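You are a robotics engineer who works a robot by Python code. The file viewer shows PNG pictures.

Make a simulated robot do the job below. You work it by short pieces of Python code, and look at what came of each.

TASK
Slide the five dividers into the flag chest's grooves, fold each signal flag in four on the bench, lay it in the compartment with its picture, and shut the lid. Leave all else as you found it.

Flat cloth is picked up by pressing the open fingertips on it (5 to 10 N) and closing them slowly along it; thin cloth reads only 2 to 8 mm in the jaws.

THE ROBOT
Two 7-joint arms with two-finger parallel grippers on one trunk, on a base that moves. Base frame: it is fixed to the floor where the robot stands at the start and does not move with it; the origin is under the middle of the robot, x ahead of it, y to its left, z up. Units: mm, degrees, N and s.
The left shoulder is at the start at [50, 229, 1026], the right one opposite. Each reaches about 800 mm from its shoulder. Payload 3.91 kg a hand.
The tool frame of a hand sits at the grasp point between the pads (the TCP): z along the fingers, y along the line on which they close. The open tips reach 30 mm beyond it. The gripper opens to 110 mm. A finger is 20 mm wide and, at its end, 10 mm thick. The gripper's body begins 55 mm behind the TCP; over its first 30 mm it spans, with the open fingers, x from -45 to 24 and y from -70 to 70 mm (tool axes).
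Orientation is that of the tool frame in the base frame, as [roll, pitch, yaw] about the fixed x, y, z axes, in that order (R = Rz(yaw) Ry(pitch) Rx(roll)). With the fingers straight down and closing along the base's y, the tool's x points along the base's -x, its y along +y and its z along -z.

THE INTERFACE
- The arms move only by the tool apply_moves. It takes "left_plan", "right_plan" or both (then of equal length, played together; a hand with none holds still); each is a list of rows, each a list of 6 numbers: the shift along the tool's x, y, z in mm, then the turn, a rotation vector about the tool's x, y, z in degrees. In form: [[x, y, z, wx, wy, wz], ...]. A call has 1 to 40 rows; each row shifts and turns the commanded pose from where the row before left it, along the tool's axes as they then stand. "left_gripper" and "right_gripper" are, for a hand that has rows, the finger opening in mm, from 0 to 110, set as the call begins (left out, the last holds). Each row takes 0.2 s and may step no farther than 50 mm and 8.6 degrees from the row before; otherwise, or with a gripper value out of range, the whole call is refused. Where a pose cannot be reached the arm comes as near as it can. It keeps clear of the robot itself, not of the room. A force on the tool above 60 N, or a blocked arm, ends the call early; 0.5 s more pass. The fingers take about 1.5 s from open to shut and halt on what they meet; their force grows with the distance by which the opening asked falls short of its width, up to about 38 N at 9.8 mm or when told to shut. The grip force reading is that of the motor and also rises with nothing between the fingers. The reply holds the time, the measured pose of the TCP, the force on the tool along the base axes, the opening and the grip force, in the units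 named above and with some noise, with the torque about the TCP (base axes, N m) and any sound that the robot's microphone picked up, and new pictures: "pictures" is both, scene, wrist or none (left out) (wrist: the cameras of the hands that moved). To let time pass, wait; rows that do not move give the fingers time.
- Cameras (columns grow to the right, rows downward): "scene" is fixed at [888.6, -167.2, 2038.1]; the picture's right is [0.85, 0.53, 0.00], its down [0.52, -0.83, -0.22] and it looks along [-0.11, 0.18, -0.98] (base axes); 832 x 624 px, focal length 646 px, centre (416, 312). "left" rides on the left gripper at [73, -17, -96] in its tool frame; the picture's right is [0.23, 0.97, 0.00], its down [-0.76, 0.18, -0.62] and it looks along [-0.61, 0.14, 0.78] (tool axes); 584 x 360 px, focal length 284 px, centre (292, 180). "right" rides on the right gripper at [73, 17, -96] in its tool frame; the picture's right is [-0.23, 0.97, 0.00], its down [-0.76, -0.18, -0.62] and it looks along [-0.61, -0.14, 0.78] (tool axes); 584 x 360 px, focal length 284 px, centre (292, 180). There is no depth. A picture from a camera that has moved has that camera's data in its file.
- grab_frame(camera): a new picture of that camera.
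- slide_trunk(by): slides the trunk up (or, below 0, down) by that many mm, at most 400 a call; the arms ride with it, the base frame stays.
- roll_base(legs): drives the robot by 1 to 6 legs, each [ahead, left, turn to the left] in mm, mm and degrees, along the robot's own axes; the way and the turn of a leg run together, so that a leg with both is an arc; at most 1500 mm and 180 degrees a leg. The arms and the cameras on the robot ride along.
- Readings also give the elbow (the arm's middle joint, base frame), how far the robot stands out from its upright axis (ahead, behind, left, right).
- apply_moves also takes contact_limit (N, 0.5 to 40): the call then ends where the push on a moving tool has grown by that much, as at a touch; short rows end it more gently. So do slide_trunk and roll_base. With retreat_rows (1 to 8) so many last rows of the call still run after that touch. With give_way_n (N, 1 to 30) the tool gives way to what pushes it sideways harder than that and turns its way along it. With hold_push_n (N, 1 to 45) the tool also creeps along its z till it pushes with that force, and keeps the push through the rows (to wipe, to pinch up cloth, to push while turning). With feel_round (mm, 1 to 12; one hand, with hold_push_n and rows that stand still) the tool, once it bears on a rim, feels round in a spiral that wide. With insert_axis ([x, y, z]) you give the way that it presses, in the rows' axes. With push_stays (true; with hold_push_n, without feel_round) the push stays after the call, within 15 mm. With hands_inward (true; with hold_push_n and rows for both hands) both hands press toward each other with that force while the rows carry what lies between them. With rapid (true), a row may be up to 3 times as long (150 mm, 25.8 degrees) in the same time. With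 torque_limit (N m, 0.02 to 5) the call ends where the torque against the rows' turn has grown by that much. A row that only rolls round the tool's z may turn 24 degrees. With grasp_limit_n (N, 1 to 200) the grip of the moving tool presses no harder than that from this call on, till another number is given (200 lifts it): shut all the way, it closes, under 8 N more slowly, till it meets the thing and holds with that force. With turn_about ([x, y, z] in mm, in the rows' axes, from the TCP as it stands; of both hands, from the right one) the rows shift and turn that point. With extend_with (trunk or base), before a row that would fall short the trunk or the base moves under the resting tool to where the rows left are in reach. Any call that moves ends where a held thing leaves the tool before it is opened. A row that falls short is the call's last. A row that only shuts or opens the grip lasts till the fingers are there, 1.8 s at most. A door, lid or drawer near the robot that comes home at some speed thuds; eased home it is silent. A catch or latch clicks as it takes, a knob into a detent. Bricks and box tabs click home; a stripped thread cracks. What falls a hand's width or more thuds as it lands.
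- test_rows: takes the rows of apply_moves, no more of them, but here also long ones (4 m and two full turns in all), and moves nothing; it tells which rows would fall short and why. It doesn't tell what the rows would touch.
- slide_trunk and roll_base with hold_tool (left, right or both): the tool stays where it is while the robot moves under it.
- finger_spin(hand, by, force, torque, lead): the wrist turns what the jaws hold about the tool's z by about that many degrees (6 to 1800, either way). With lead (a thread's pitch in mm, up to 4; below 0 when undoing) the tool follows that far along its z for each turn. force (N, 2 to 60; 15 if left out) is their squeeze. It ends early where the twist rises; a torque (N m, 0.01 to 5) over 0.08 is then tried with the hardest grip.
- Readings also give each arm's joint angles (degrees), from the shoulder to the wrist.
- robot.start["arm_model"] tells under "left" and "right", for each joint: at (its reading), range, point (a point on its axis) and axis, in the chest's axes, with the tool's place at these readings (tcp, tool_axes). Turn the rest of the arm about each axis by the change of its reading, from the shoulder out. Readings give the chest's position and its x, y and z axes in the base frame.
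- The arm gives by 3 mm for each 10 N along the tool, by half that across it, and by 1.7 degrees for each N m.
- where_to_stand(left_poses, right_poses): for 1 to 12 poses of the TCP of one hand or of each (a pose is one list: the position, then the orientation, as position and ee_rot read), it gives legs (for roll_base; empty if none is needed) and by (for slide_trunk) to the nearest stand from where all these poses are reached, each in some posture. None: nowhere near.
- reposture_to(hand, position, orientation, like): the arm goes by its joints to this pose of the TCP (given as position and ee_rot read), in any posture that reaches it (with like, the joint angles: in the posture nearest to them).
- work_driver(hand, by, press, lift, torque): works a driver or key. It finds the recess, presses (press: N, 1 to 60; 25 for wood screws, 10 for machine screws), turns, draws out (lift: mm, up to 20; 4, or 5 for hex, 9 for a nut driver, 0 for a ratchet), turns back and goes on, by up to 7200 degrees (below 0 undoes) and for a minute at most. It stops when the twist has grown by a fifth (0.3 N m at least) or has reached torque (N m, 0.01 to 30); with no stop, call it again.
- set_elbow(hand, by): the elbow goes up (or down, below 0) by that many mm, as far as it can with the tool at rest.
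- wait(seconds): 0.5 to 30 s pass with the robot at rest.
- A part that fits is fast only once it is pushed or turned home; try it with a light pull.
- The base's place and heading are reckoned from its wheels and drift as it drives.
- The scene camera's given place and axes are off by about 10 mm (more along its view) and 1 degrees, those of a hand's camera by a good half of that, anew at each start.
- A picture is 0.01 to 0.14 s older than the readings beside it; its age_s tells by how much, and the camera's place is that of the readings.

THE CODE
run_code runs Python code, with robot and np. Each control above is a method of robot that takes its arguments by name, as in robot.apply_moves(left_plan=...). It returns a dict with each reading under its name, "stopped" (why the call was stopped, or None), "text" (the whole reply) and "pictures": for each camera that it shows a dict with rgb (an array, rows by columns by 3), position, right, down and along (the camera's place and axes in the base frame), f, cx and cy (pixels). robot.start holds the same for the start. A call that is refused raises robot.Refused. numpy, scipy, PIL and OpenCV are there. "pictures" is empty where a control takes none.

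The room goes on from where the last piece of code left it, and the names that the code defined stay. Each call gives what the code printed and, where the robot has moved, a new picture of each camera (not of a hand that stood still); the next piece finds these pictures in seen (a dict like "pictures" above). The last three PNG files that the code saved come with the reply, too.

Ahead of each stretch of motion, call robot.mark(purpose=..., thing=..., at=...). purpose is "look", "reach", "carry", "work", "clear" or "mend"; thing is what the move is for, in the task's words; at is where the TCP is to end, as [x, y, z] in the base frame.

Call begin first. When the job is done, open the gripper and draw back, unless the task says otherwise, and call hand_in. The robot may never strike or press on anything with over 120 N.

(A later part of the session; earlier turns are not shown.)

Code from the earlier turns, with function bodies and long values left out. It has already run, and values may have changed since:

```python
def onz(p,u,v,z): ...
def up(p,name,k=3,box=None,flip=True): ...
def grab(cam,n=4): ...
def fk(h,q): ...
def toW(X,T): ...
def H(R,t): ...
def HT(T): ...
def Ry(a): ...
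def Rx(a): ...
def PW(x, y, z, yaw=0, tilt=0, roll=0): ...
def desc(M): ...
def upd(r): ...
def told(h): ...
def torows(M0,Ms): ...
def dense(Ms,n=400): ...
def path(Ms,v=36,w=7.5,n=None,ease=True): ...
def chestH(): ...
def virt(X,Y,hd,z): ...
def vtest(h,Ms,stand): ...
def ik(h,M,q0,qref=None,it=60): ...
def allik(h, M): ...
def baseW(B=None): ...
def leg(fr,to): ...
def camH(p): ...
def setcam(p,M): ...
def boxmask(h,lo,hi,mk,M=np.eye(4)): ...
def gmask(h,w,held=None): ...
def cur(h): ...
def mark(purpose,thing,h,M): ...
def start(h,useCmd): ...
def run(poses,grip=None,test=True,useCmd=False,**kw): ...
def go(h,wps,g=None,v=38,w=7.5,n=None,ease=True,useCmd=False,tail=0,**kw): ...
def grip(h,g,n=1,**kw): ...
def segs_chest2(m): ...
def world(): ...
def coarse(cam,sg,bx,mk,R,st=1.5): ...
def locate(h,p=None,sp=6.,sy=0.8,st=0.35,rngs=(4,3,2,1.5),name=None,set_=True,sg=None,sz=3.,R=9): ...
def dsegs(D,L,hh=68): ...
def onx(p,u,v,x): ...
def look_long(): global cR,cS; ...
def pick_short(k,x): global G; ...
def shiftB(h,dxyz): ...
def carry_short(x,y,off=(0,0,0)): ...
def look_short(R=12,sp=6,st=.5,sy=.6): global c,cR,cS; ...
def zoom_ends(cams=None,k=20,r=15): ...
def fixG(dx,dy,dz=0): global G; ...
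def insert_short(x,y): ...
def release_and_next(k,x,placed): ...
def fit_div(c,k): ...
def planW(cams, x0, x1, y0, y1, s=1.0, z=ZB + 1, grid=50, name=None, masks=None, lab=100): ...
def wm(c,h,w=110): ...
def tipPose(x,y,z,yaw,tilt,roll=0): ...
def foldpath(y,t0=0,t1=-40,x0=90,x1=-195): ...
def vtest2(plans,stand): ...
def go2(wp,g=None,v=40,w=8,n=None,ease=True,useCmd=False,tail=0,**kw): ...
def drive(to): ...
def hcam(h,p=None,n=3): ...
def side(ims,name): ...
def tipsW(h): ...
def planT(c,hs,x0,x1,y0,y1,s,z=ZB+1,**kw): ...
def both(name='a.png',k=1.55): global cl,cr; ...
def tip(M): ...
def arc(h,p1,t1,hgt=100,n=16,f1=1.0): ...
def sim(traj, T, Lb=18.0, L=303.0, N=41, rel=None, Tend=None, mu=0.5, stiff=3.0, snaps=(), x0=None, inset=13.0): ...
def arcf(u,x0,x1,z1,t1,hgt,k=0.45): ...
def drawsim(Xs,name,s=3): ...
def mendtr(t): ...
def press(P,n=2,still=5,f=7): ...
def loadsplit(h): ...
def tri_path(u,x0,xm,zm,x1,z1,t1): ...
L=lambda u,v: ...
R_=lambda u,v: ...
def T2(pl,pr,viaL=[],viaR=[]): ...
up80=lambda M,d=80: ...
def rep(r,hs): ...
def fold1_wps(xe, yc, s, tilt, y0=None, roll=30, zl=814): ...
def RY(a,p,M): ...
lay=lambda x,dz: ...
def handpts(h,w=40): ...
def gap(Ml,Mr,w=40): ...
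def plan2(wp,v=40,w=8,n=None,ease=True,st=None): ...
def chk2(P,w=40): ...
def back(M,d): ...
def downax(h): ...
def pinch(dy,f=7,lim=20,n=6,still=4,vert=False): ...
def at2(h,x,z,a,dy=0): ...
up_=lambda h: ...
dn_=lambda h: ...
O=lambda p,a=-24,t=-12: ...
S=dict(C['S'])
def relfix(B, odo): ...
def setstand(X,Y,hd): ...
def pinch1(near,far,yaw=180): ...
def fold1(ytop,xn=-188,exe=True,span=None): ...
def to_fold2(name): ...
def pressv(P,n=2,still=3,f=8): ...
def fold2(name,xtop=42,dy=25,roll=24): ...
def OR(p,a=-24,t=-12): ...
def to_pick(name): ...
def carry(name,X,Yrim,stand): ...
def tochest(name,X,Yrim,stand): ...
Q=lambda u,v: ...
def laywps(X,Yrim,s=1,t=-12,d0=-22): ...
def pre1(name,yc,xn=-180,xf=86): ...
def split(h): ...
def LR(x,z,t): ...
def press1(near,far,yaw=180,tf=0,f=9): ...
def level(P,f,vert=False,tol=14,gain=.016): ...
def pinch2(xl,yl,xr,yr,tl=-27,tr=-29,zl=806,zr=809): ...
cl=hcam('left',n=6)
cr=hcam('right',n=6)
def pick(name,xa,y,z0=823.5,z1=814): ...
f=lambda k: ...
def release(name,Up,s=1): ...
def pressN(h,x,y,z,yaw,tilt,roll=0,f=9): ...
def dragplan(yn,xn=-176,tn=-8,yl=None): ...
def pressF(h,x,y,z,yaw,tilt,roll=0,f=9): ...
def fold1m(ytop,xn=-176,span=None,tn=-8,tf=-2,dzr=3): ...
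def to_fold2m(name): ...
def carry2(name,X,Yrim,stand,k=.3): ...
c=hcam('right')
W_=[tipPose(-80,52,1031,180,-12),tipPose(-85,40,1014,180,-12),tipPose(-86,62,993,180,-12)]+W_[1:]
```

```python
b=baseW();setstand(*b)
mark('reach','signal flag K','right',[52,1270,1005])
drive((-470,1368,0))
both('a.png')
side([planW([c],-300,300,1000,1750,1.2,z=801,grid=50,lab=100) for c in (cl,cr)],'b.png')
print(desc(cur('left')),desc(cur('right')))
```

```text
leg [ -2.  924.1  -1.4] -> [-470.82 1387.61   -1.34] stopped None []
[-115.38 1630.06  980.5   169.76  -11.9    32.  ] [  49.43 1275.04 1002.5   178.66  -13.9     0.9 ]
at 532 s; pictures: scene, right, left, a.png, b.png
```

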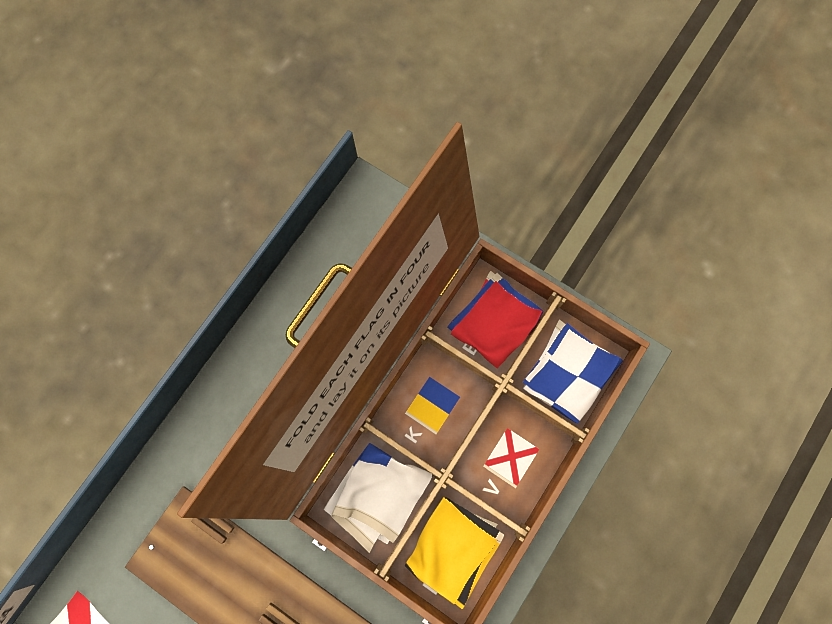

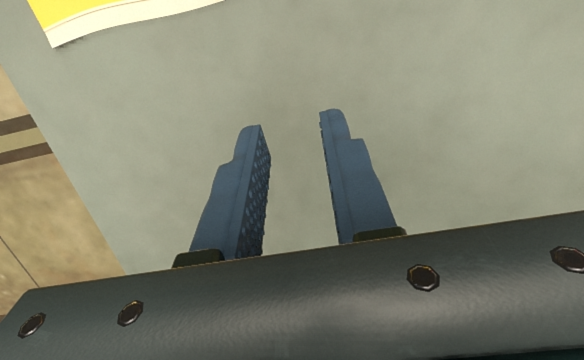

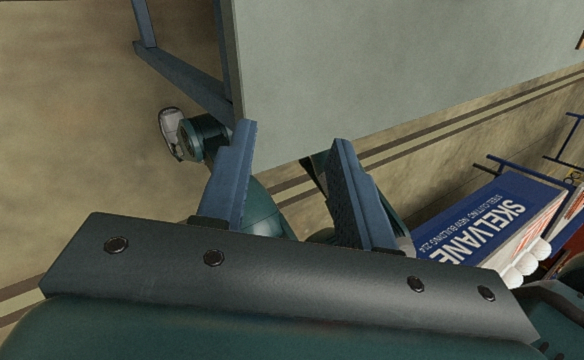

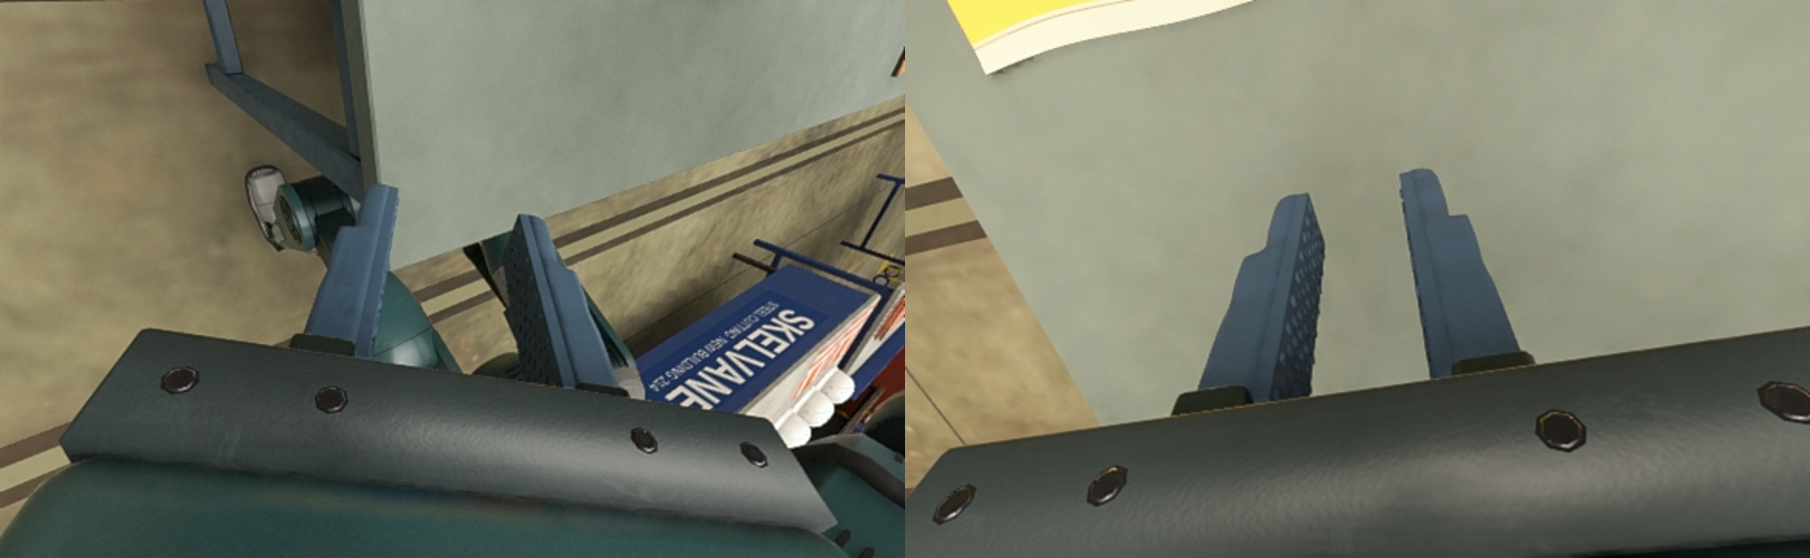

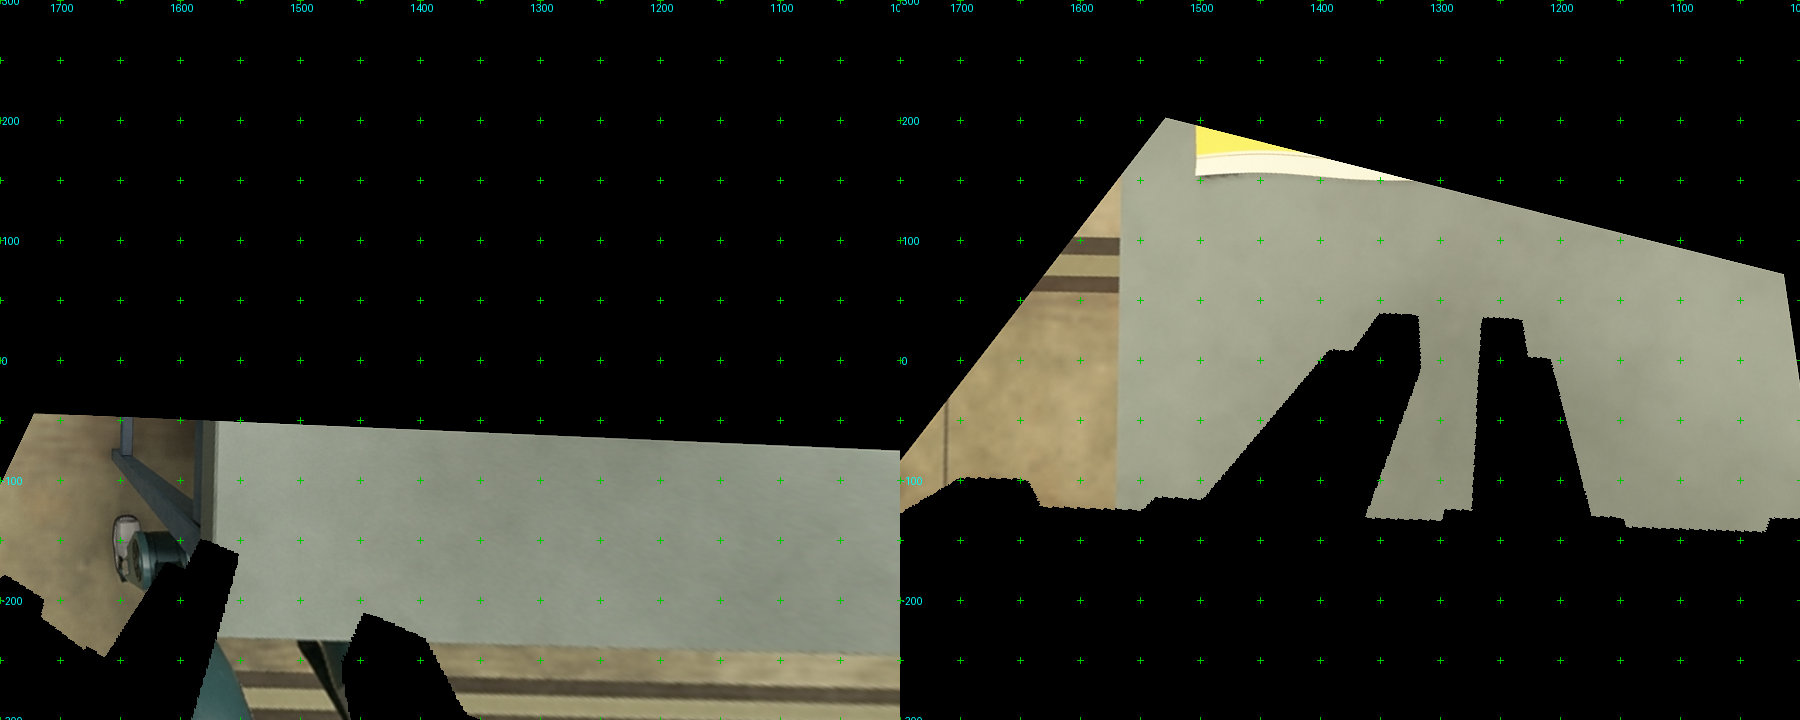

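```python
Rp=tipPose(166,1375,862,178,-13)
mark('reach','signal flag K','right',tipPose(170,1375,806,178,-13))
go('right',[Rp],g=52,v=40)
both('a.png')
planW([cr],60,280,1210,1550,4,z=803,grid=20,lab=40,name='b.png');
```

```text
right [ 158.89 1376.1   891.    177.96  -13.1     0.1 ] tip [ 165.7 1375.8  861.8] F [ 0.  -0.1  0.5] w 52.0 g 0.2 q [81, -5, -87, 38, -108, 76, 45] elb [-122. 1196. 1105.]
t 533.3 chest z 1151.9 stopped: None []
at 533 s; pictures: scene, right, a.png, b.png
```

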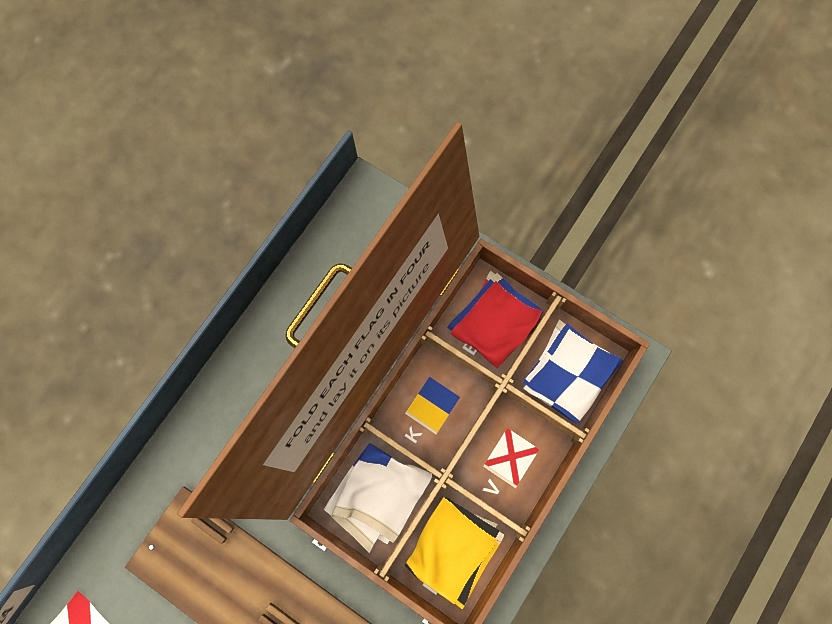

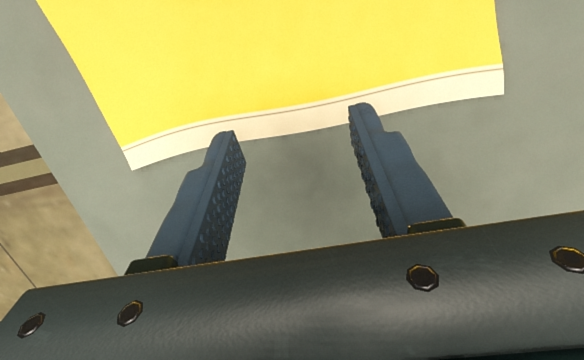

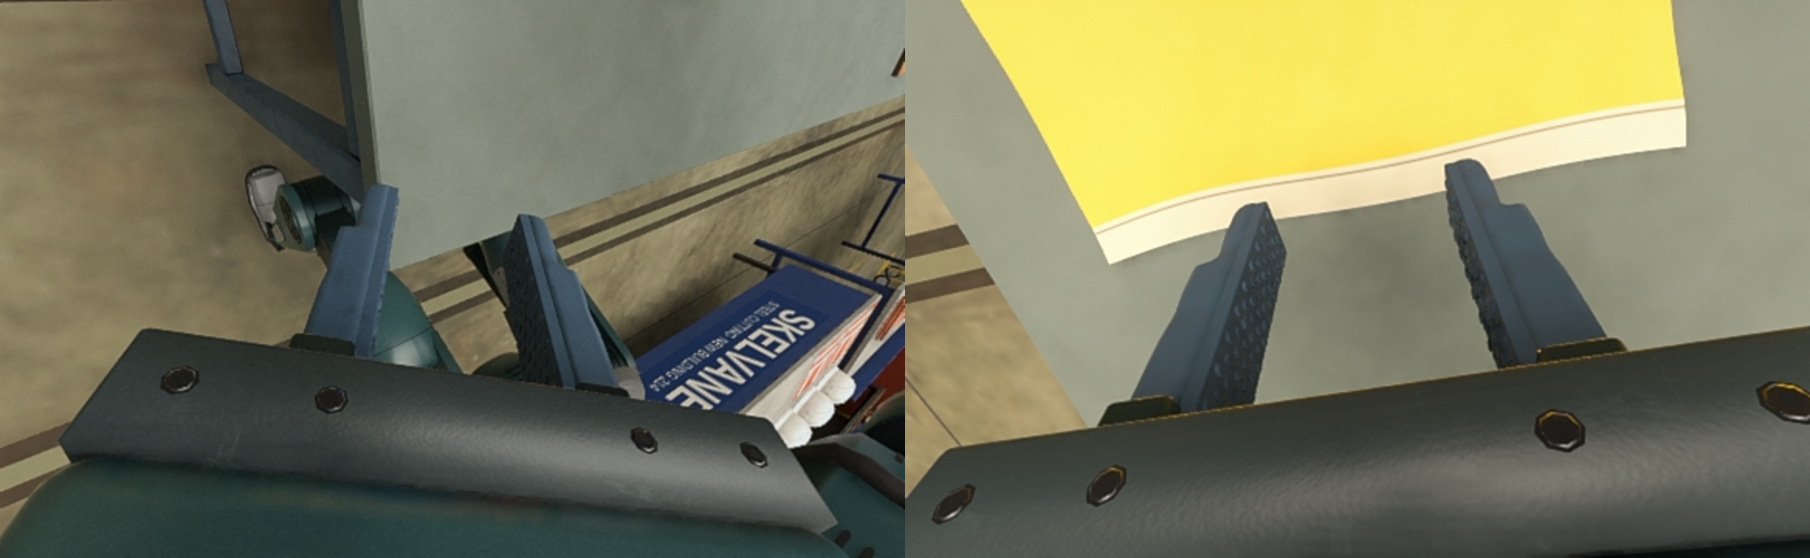

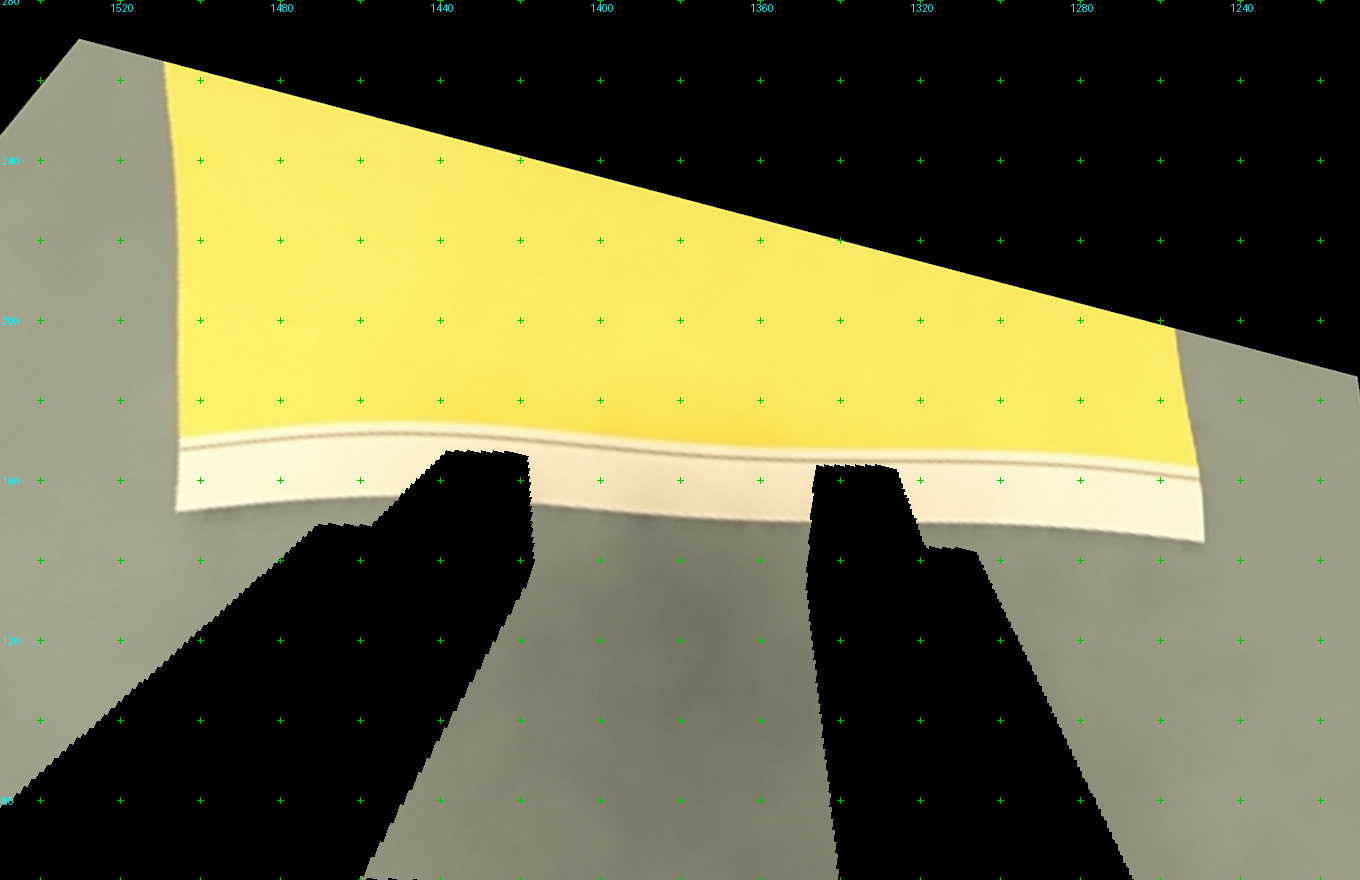

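```python
P1,s=pressN('right',171,1378.5,807.5,177.7,-13,0.1)
if abs(s['right'])<=15: pinch({'right':0},f=9,n=1,still=4,vert=True)
both('a.png')
```

```text
right [ 163.91 1377.97  842.8   177.86  -13.1     0.  ] tip [ 170.7 1377.7  813.6] F [ 0.1 -0.2  0.7] w 52.0 g 0.1 q [77, -10, -88, 26, -108, 70, 40] elb [-131. 1225. 1083.]
t 534.3 chest z 1151.9 stopped: None []
right [ 165.08 1378.73  837.    177.46  -12.9     0.2 ] tip [ 171.8 1378.3  807.8] F [-0.8 -0.7  8.1] w 51.7 g 0.1 q [76, -13, -88, 20, -108, 69, 37] elb [-136. 1241. 1082.]
t 535.7 chest z 1152.0 stopped: None []
split {'right': -7.7}
right [ 165.37 1379.81  837.    177.56  -13.     -0.2 ] tip [ 172.1 1379.6  807.8] F [0.5 1.8 8.7] w 2.7 g 20.7 q [76, -13, -88, 20, -108, 69, 37] elb [-135. 1239. 1081.]
t 539.1 chest z 1152.0 stopped: None []
at 539 s; pictures: scene, right, a.png
```

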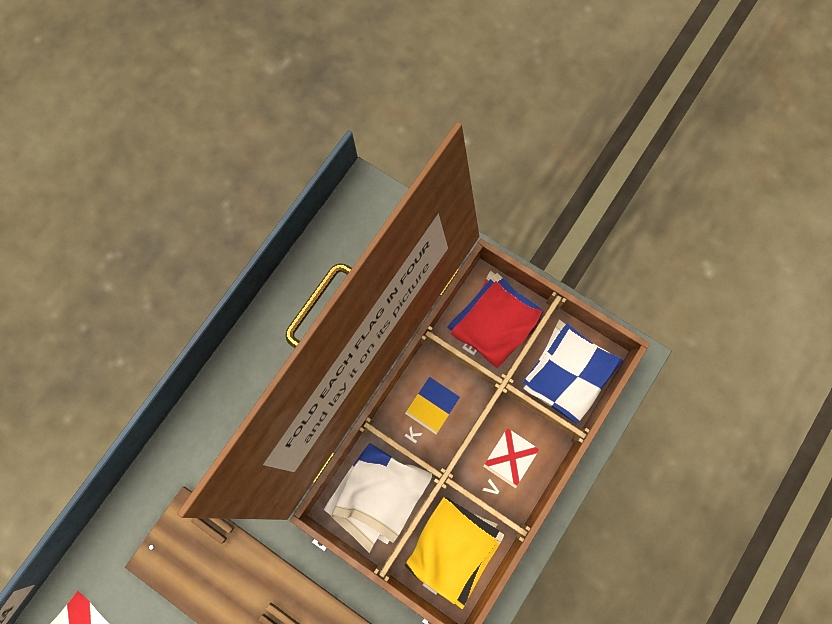

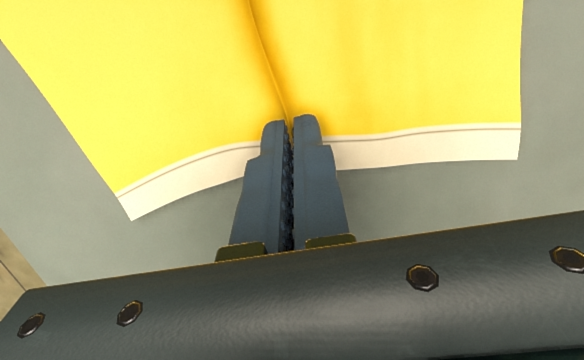

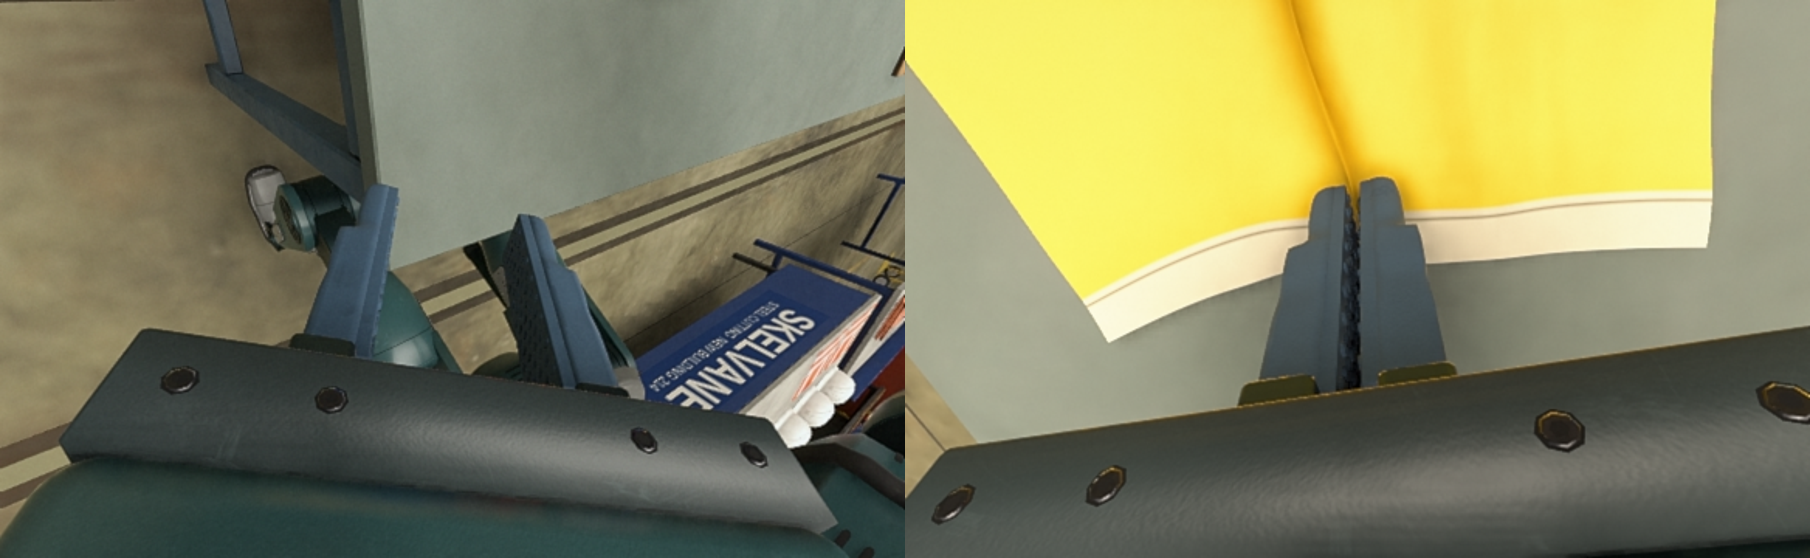

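```python
t=tip(cur('right'));print([ (onz(cr,u,v,804)-t).round(1) for u,v in ((133,220),(517,159))])
P=dragplan(1372,xn=-178,yl=1345)
g=min(gap(a,b,52) for a,b in zip(P['left'],P['right']));assert g>30
mark('carry','signal flag K','right',P['right'][-1])
run(P,{'left':52})
both('a.png')
side([planW([c],-260,160,1360-180,1360+180,2.4,z=801,grid=20,lab=40) for c in (cl,cr)],'b.png')
```

```text
[array([-27.1, 103. ,  -3.8]), array([ -37.7, -101.1,   -3.8])]
gaps [223, 185, 148, 123, 111, 97, 79, 56, 58, 53, 38, 44, 67, 91, 110, 121]
every row is in reach
right [-183.52 1371.22  841.6   179.86   -8.      0.3 ] tip [-179.3 1371.   811.9] F [-0.1 -0.1  0.7] w 2.7 g 19.3 q [70, 17, -98, 122, -122, 91, 106] elb [-145. 1079. 1045.]
left [  84.92 1345.35  909.8  -179.94    0.1     0.  ] tip [  84.9 1345.4  879.8] F [ 0.3  0.2 -0.2] w 52.4 g 0.0 q [92, -3, -106, 50, -78, 79, 53] elb [-107. 1569. 1155.]
t 542.8 chest z 1152.3 stopped: None []
at 543 s; pictures: scene, right, left, a.png, b.png
```

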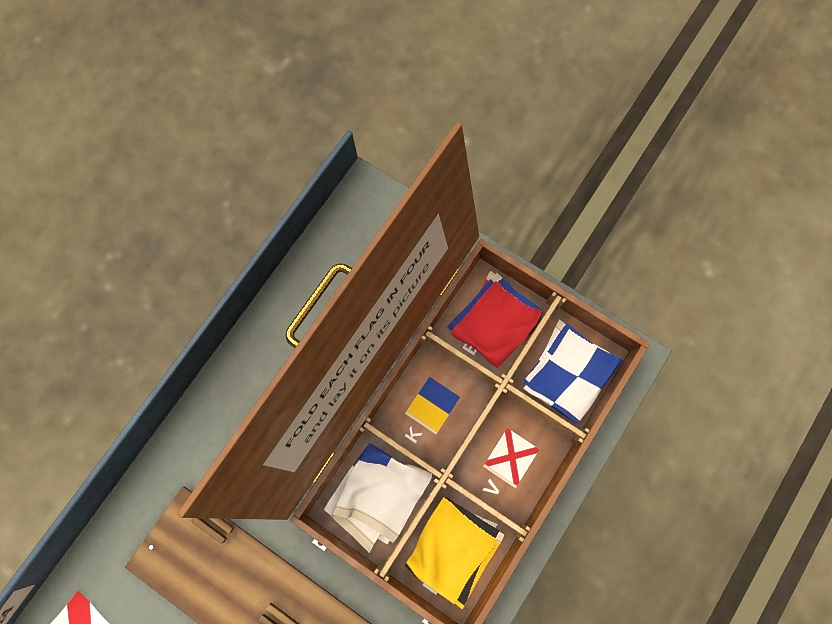

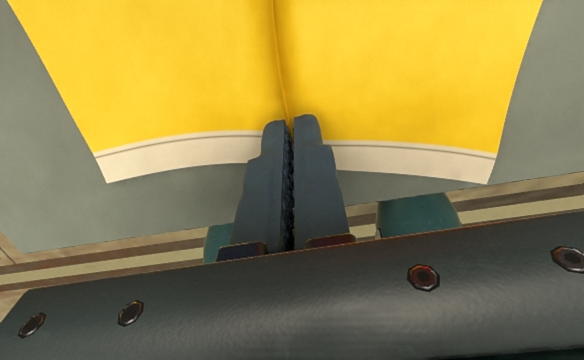

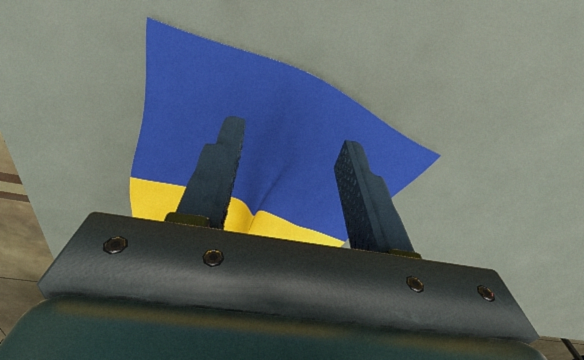

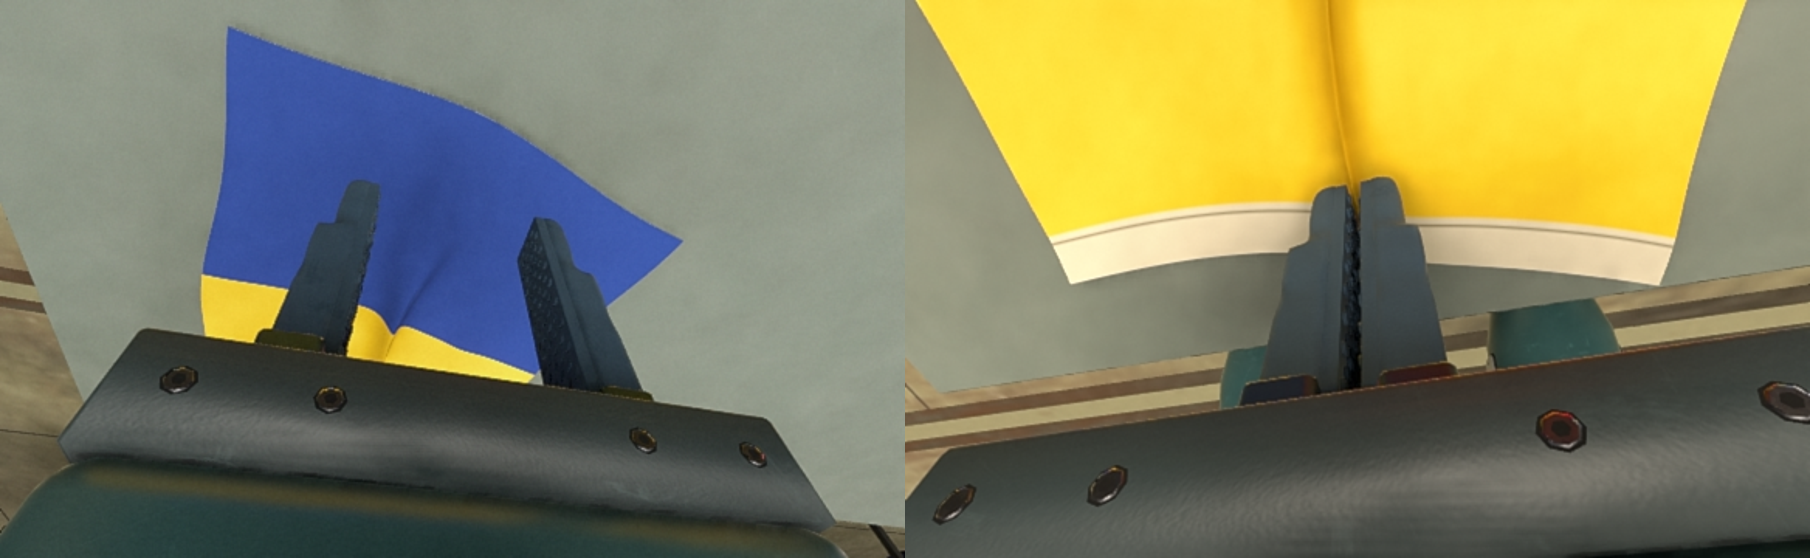

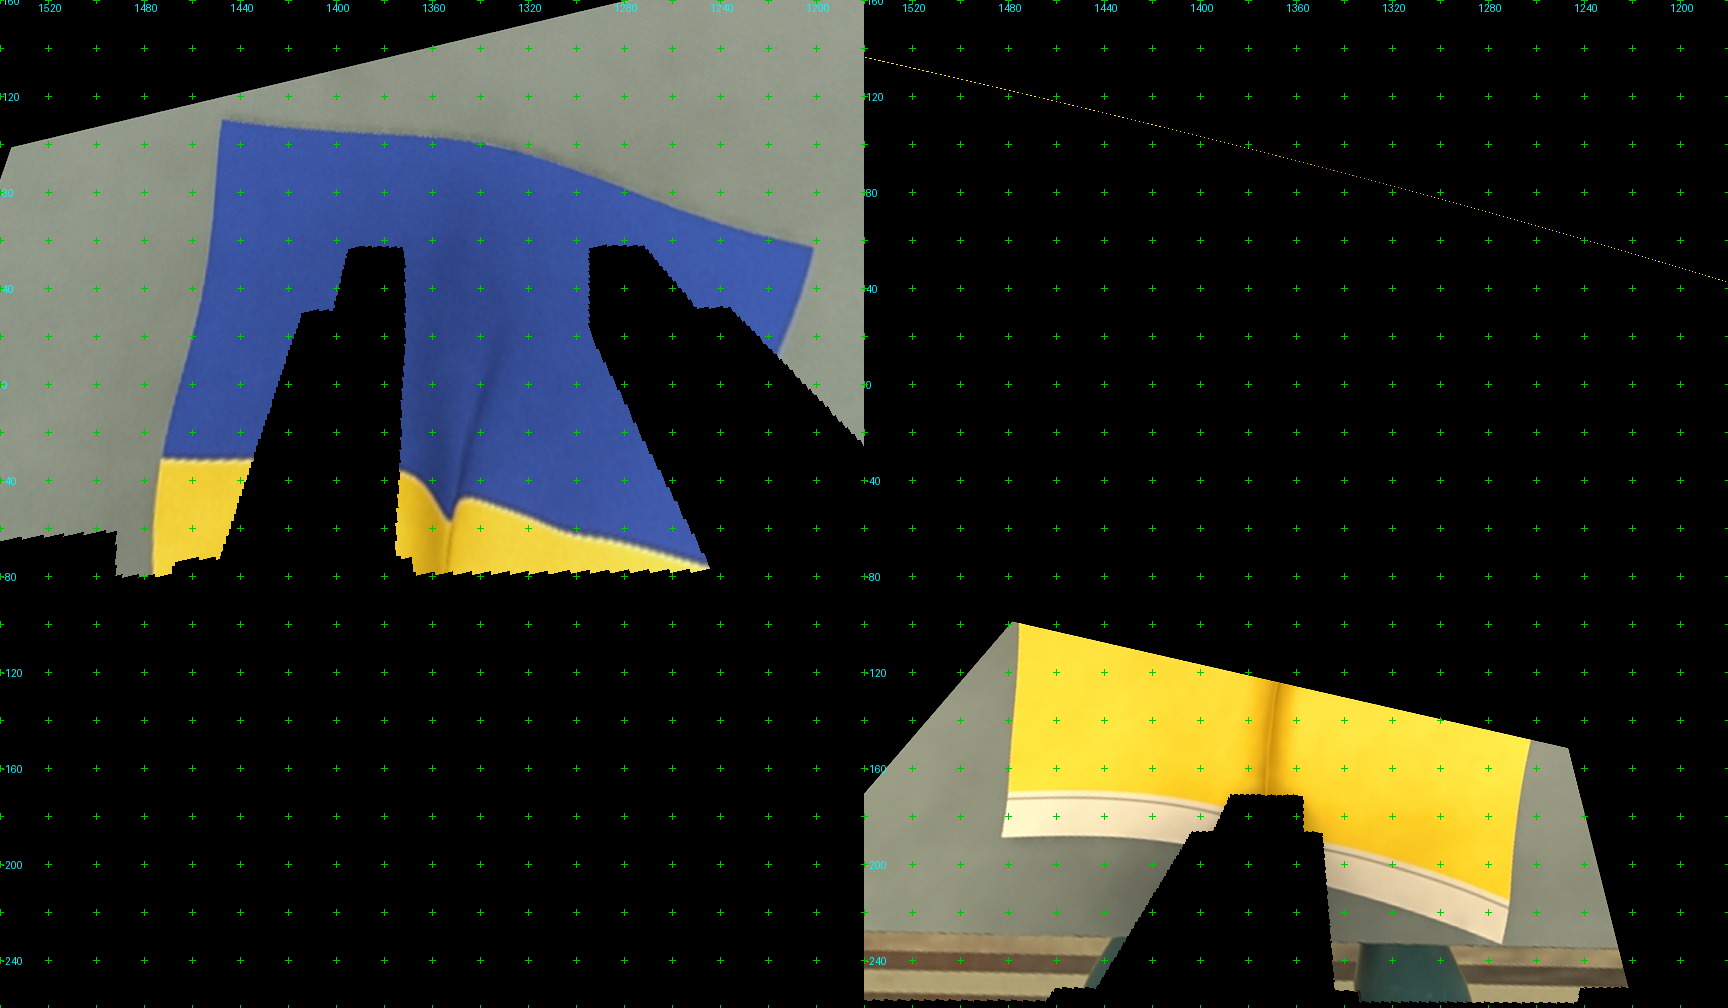

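```python
mark('reach','signal flag K','left',tipPose(85,1325,803,168,-2))
P2,s=pressF('left',85,1325,803,168,-3,-.45)
if abs(s['left'])<=15: pinch({'left':0},f=9,n=1,still=4,vert=True)
both('a.png')
print(baseW())
P=fold1m(1310,xn=-174,dzr=4,tf=-3)
```

```text
left [  84.61 1324.95  838.5   168.26   -2.7    -0.4 ] tip [  86.  1324.9  808.5] F [0.2 0.2 0. ] w 52.4 g 0.0 q [84, -8, -109, 44, -83, 71, 42] elb [-115. 1542. 1113.]
t 544.2 chest z 1152.3 stopped: None []
left [  83.5  1325.33  833.1   167.76   -3.6    -0.4 ] tip [  85.4 1325.1  803.2] F [1.4 1.1 9.7] w 52.4 g 0.1 q [83, -8, -109, 45, -84, 70, 42] elb [-115. 1544. 1111.]
t 545.4 chest z 1152.2 stopped: None []
split {'left': 22.3}
left [  83.6  1325.35  833.    167.66   -3.4    -0.2 ] tip [  85.4 1325.1  803.1] F [1.3 0.6 9.3] w 52.4 g 0.2 q [83, -7, -109, 45, -84, 70, 42] elb [-115. 1545. 1110.]
t 546.2 chest z 1152.2 stopped: None []
split {'left': -0.2}
left [  82.96 1324.5   833.    167.66   -3.4     0.1 ] tip [  84.7 1324.1  803.1] F [ 0.2 -0.8  7.3] w 2.7 g 19.6 q [83, -7, -109, 45, -84, 70, 42] elb [-115. 1546. 1110.]
t 549.6 chest z 1152.2 stopped: None []
[-470.72 1387.63   -1.34]
span 266.9058794780159 [268.0, 267.0, 267.0, 266.0, 266.0, 267.0, 267.0, 267.0, 267.0, 267.0, 267.0, 267.0, 267.0, 267.0, 267.0, 267.0, 267.0, 267.0]
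gaps [118, 118, 117, 117, 117, 117, 117, 117, 117, 117, 117, 117, 117, 116, 116, 116, 116, 116]
every row is in reach
at 550 s; pictures: scene, left, a.png
```

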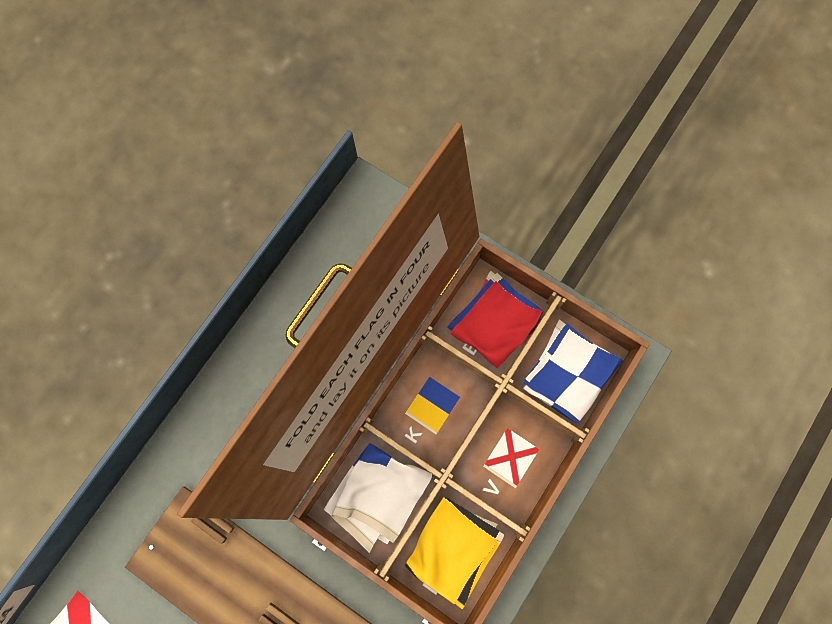

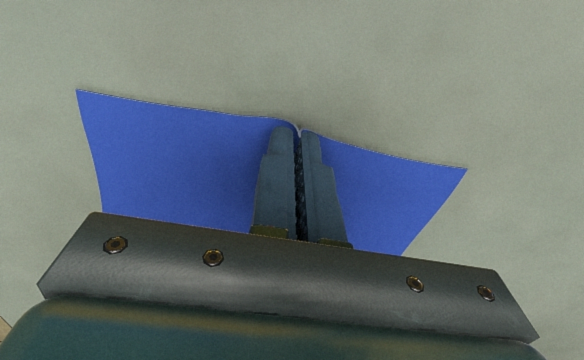

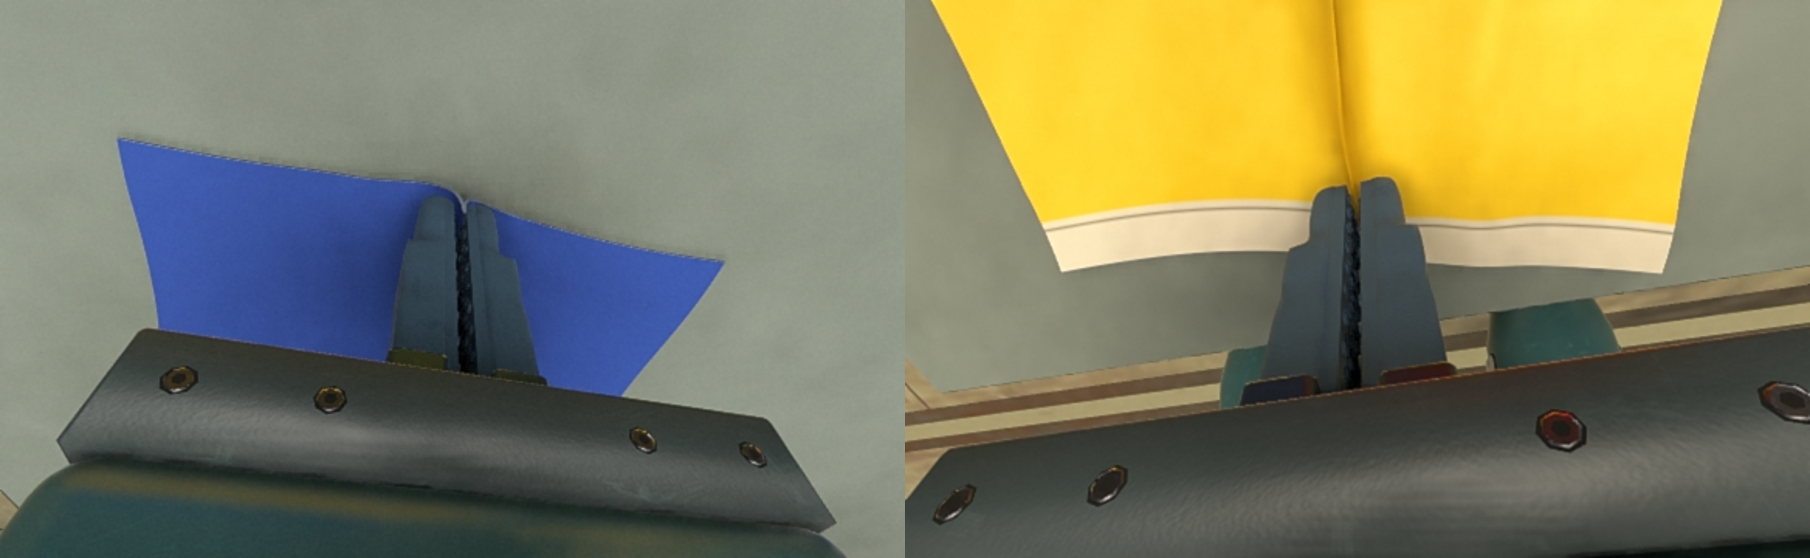

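```python
mark('work','signal flag K','right',P['right'][-1])
run(P)
both('a.png')
side([planW([c],-260,160,1280,1560,2.4,z=803,grid=20,lab=40) for c in (cl,cr)],'b.png')
```

```text
left [  91.2  1491.56  834.2  -179.74   -3.1    23.8 ] tip [  92.7 1479.5  806.8] F [-0.2 -0.2 -0.1] w 2.7 g 19.6 q [79, 31, -98, 71, -76, 56, 34] elb [-144. 1747. 1094.]
right [-178.15 1490.16  842.6  -179.74   -7.9    24.2 ] tip [-174.3 1477.9  815.5] F [ 0.  -0.6  0.6] w 2.7 g 19.2 q [81, -22, -109, 82, -97, 99, 106] elb [-148. 1286. 1102.]
t 553.7 chest z 1150.6 stopped: None []
at 554 s; pictures: scene, right, left, a.png, b.png
```

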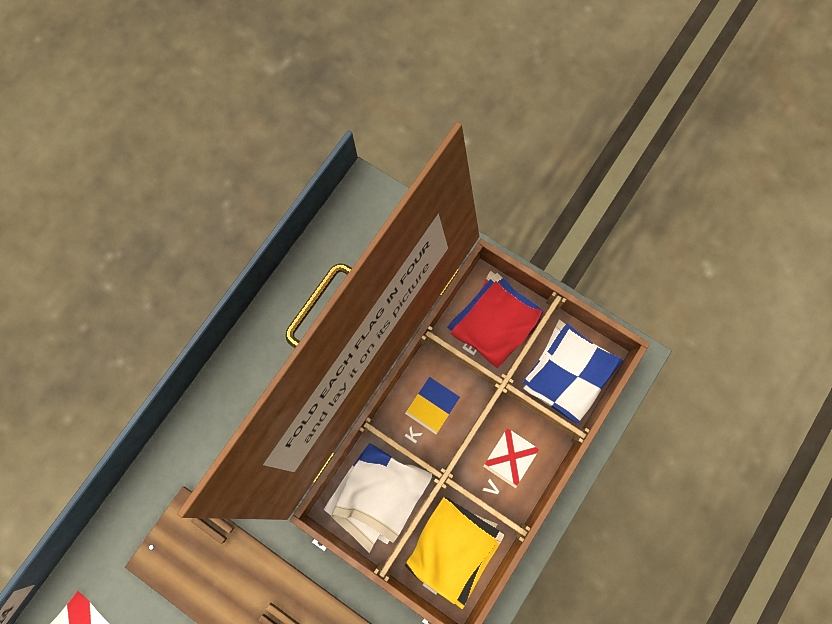

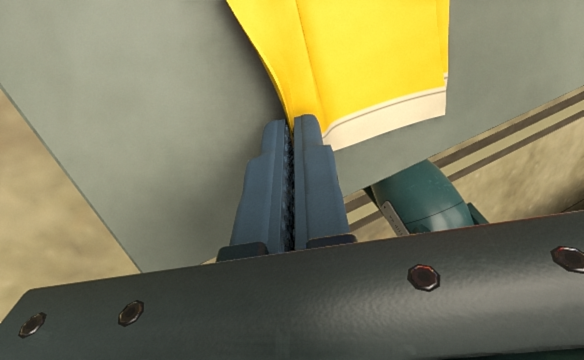

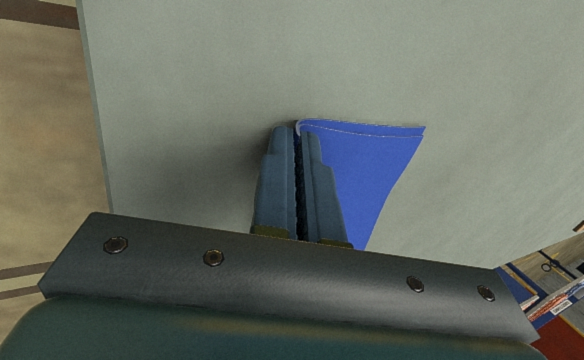

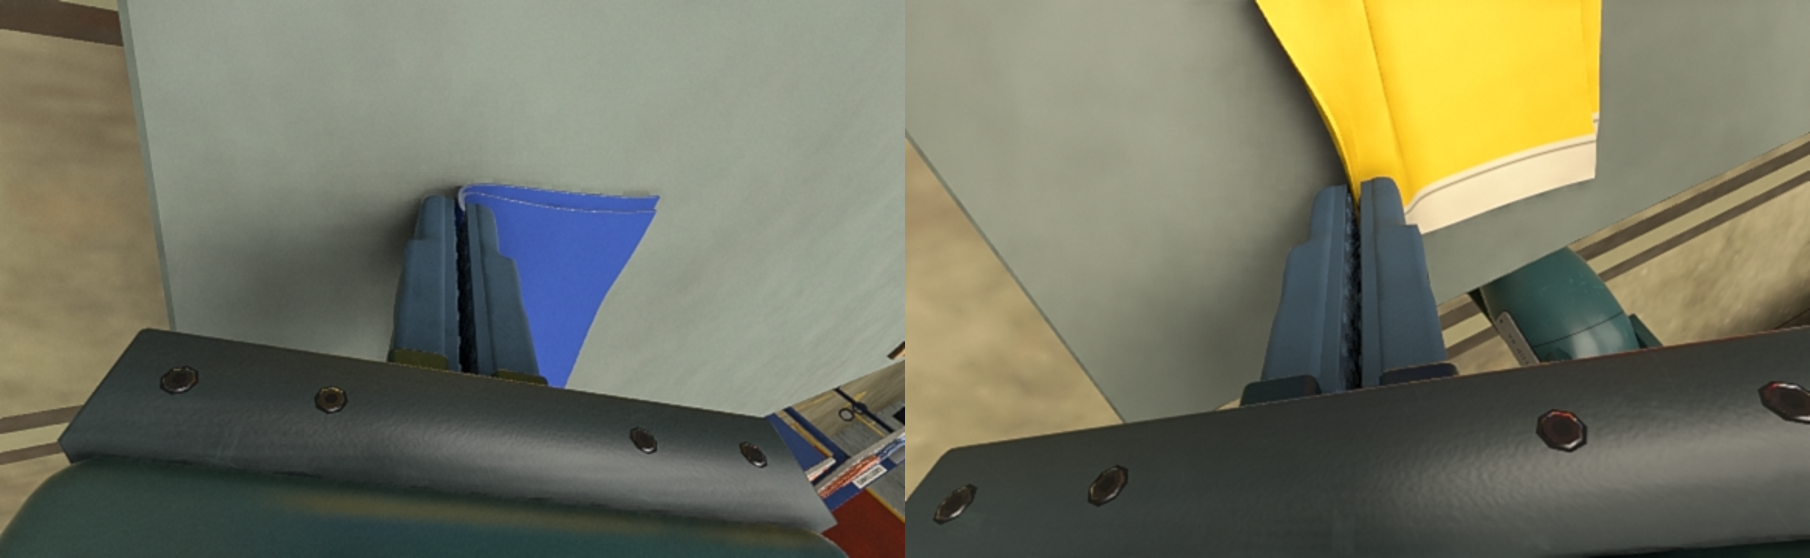

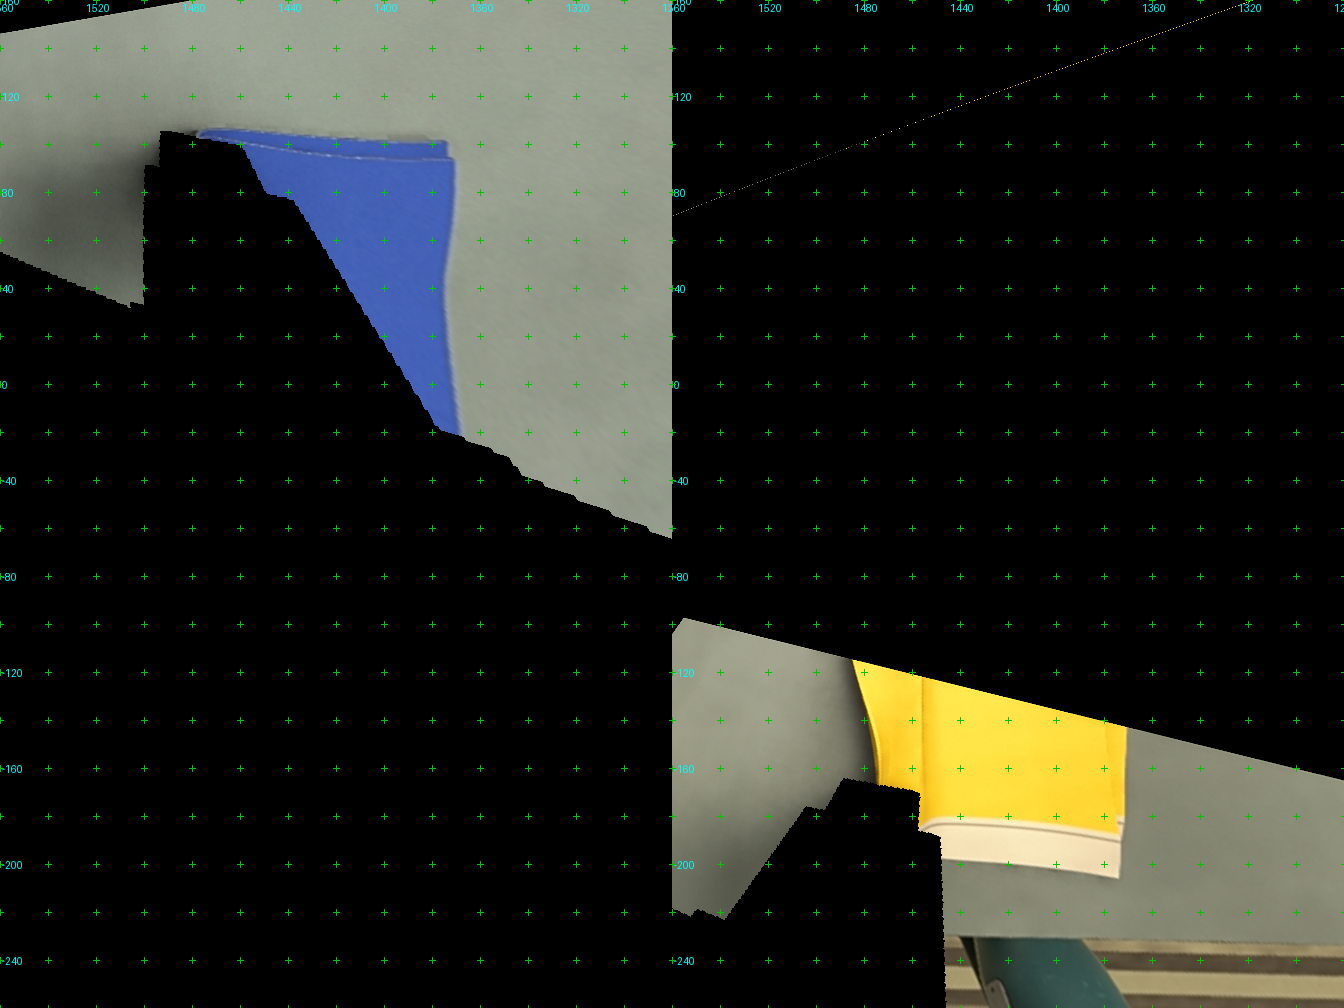

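```python
to_fold2m('signal flag K')
```

```text
left [ -44.95 1507.32  886.8    90.16  -29.3    -0.  ] tip [ -44.9 1492.6  860.6] F [ 0.4  0.2 -0.2] w 44.2 g 0.1 q [84, 53, -102, 110, -80, 52, -39] elb [-209. 1840. 1129.]
right [ -44.79 1339.76  889.6   -90.14  -27.4    -0.3 ] tip [ -44.9 1353.6  863. ] F [0.1 0.2 0.6] w 44.2 g 0.1 q [86, 36, -102, 104, -85, 52, -27] elb [-167.  988. 1129.]
t 557.6 chest z 1152.8 stopped: None []
at 558 s; pictures: scene, right, left, a.png, b.png
```

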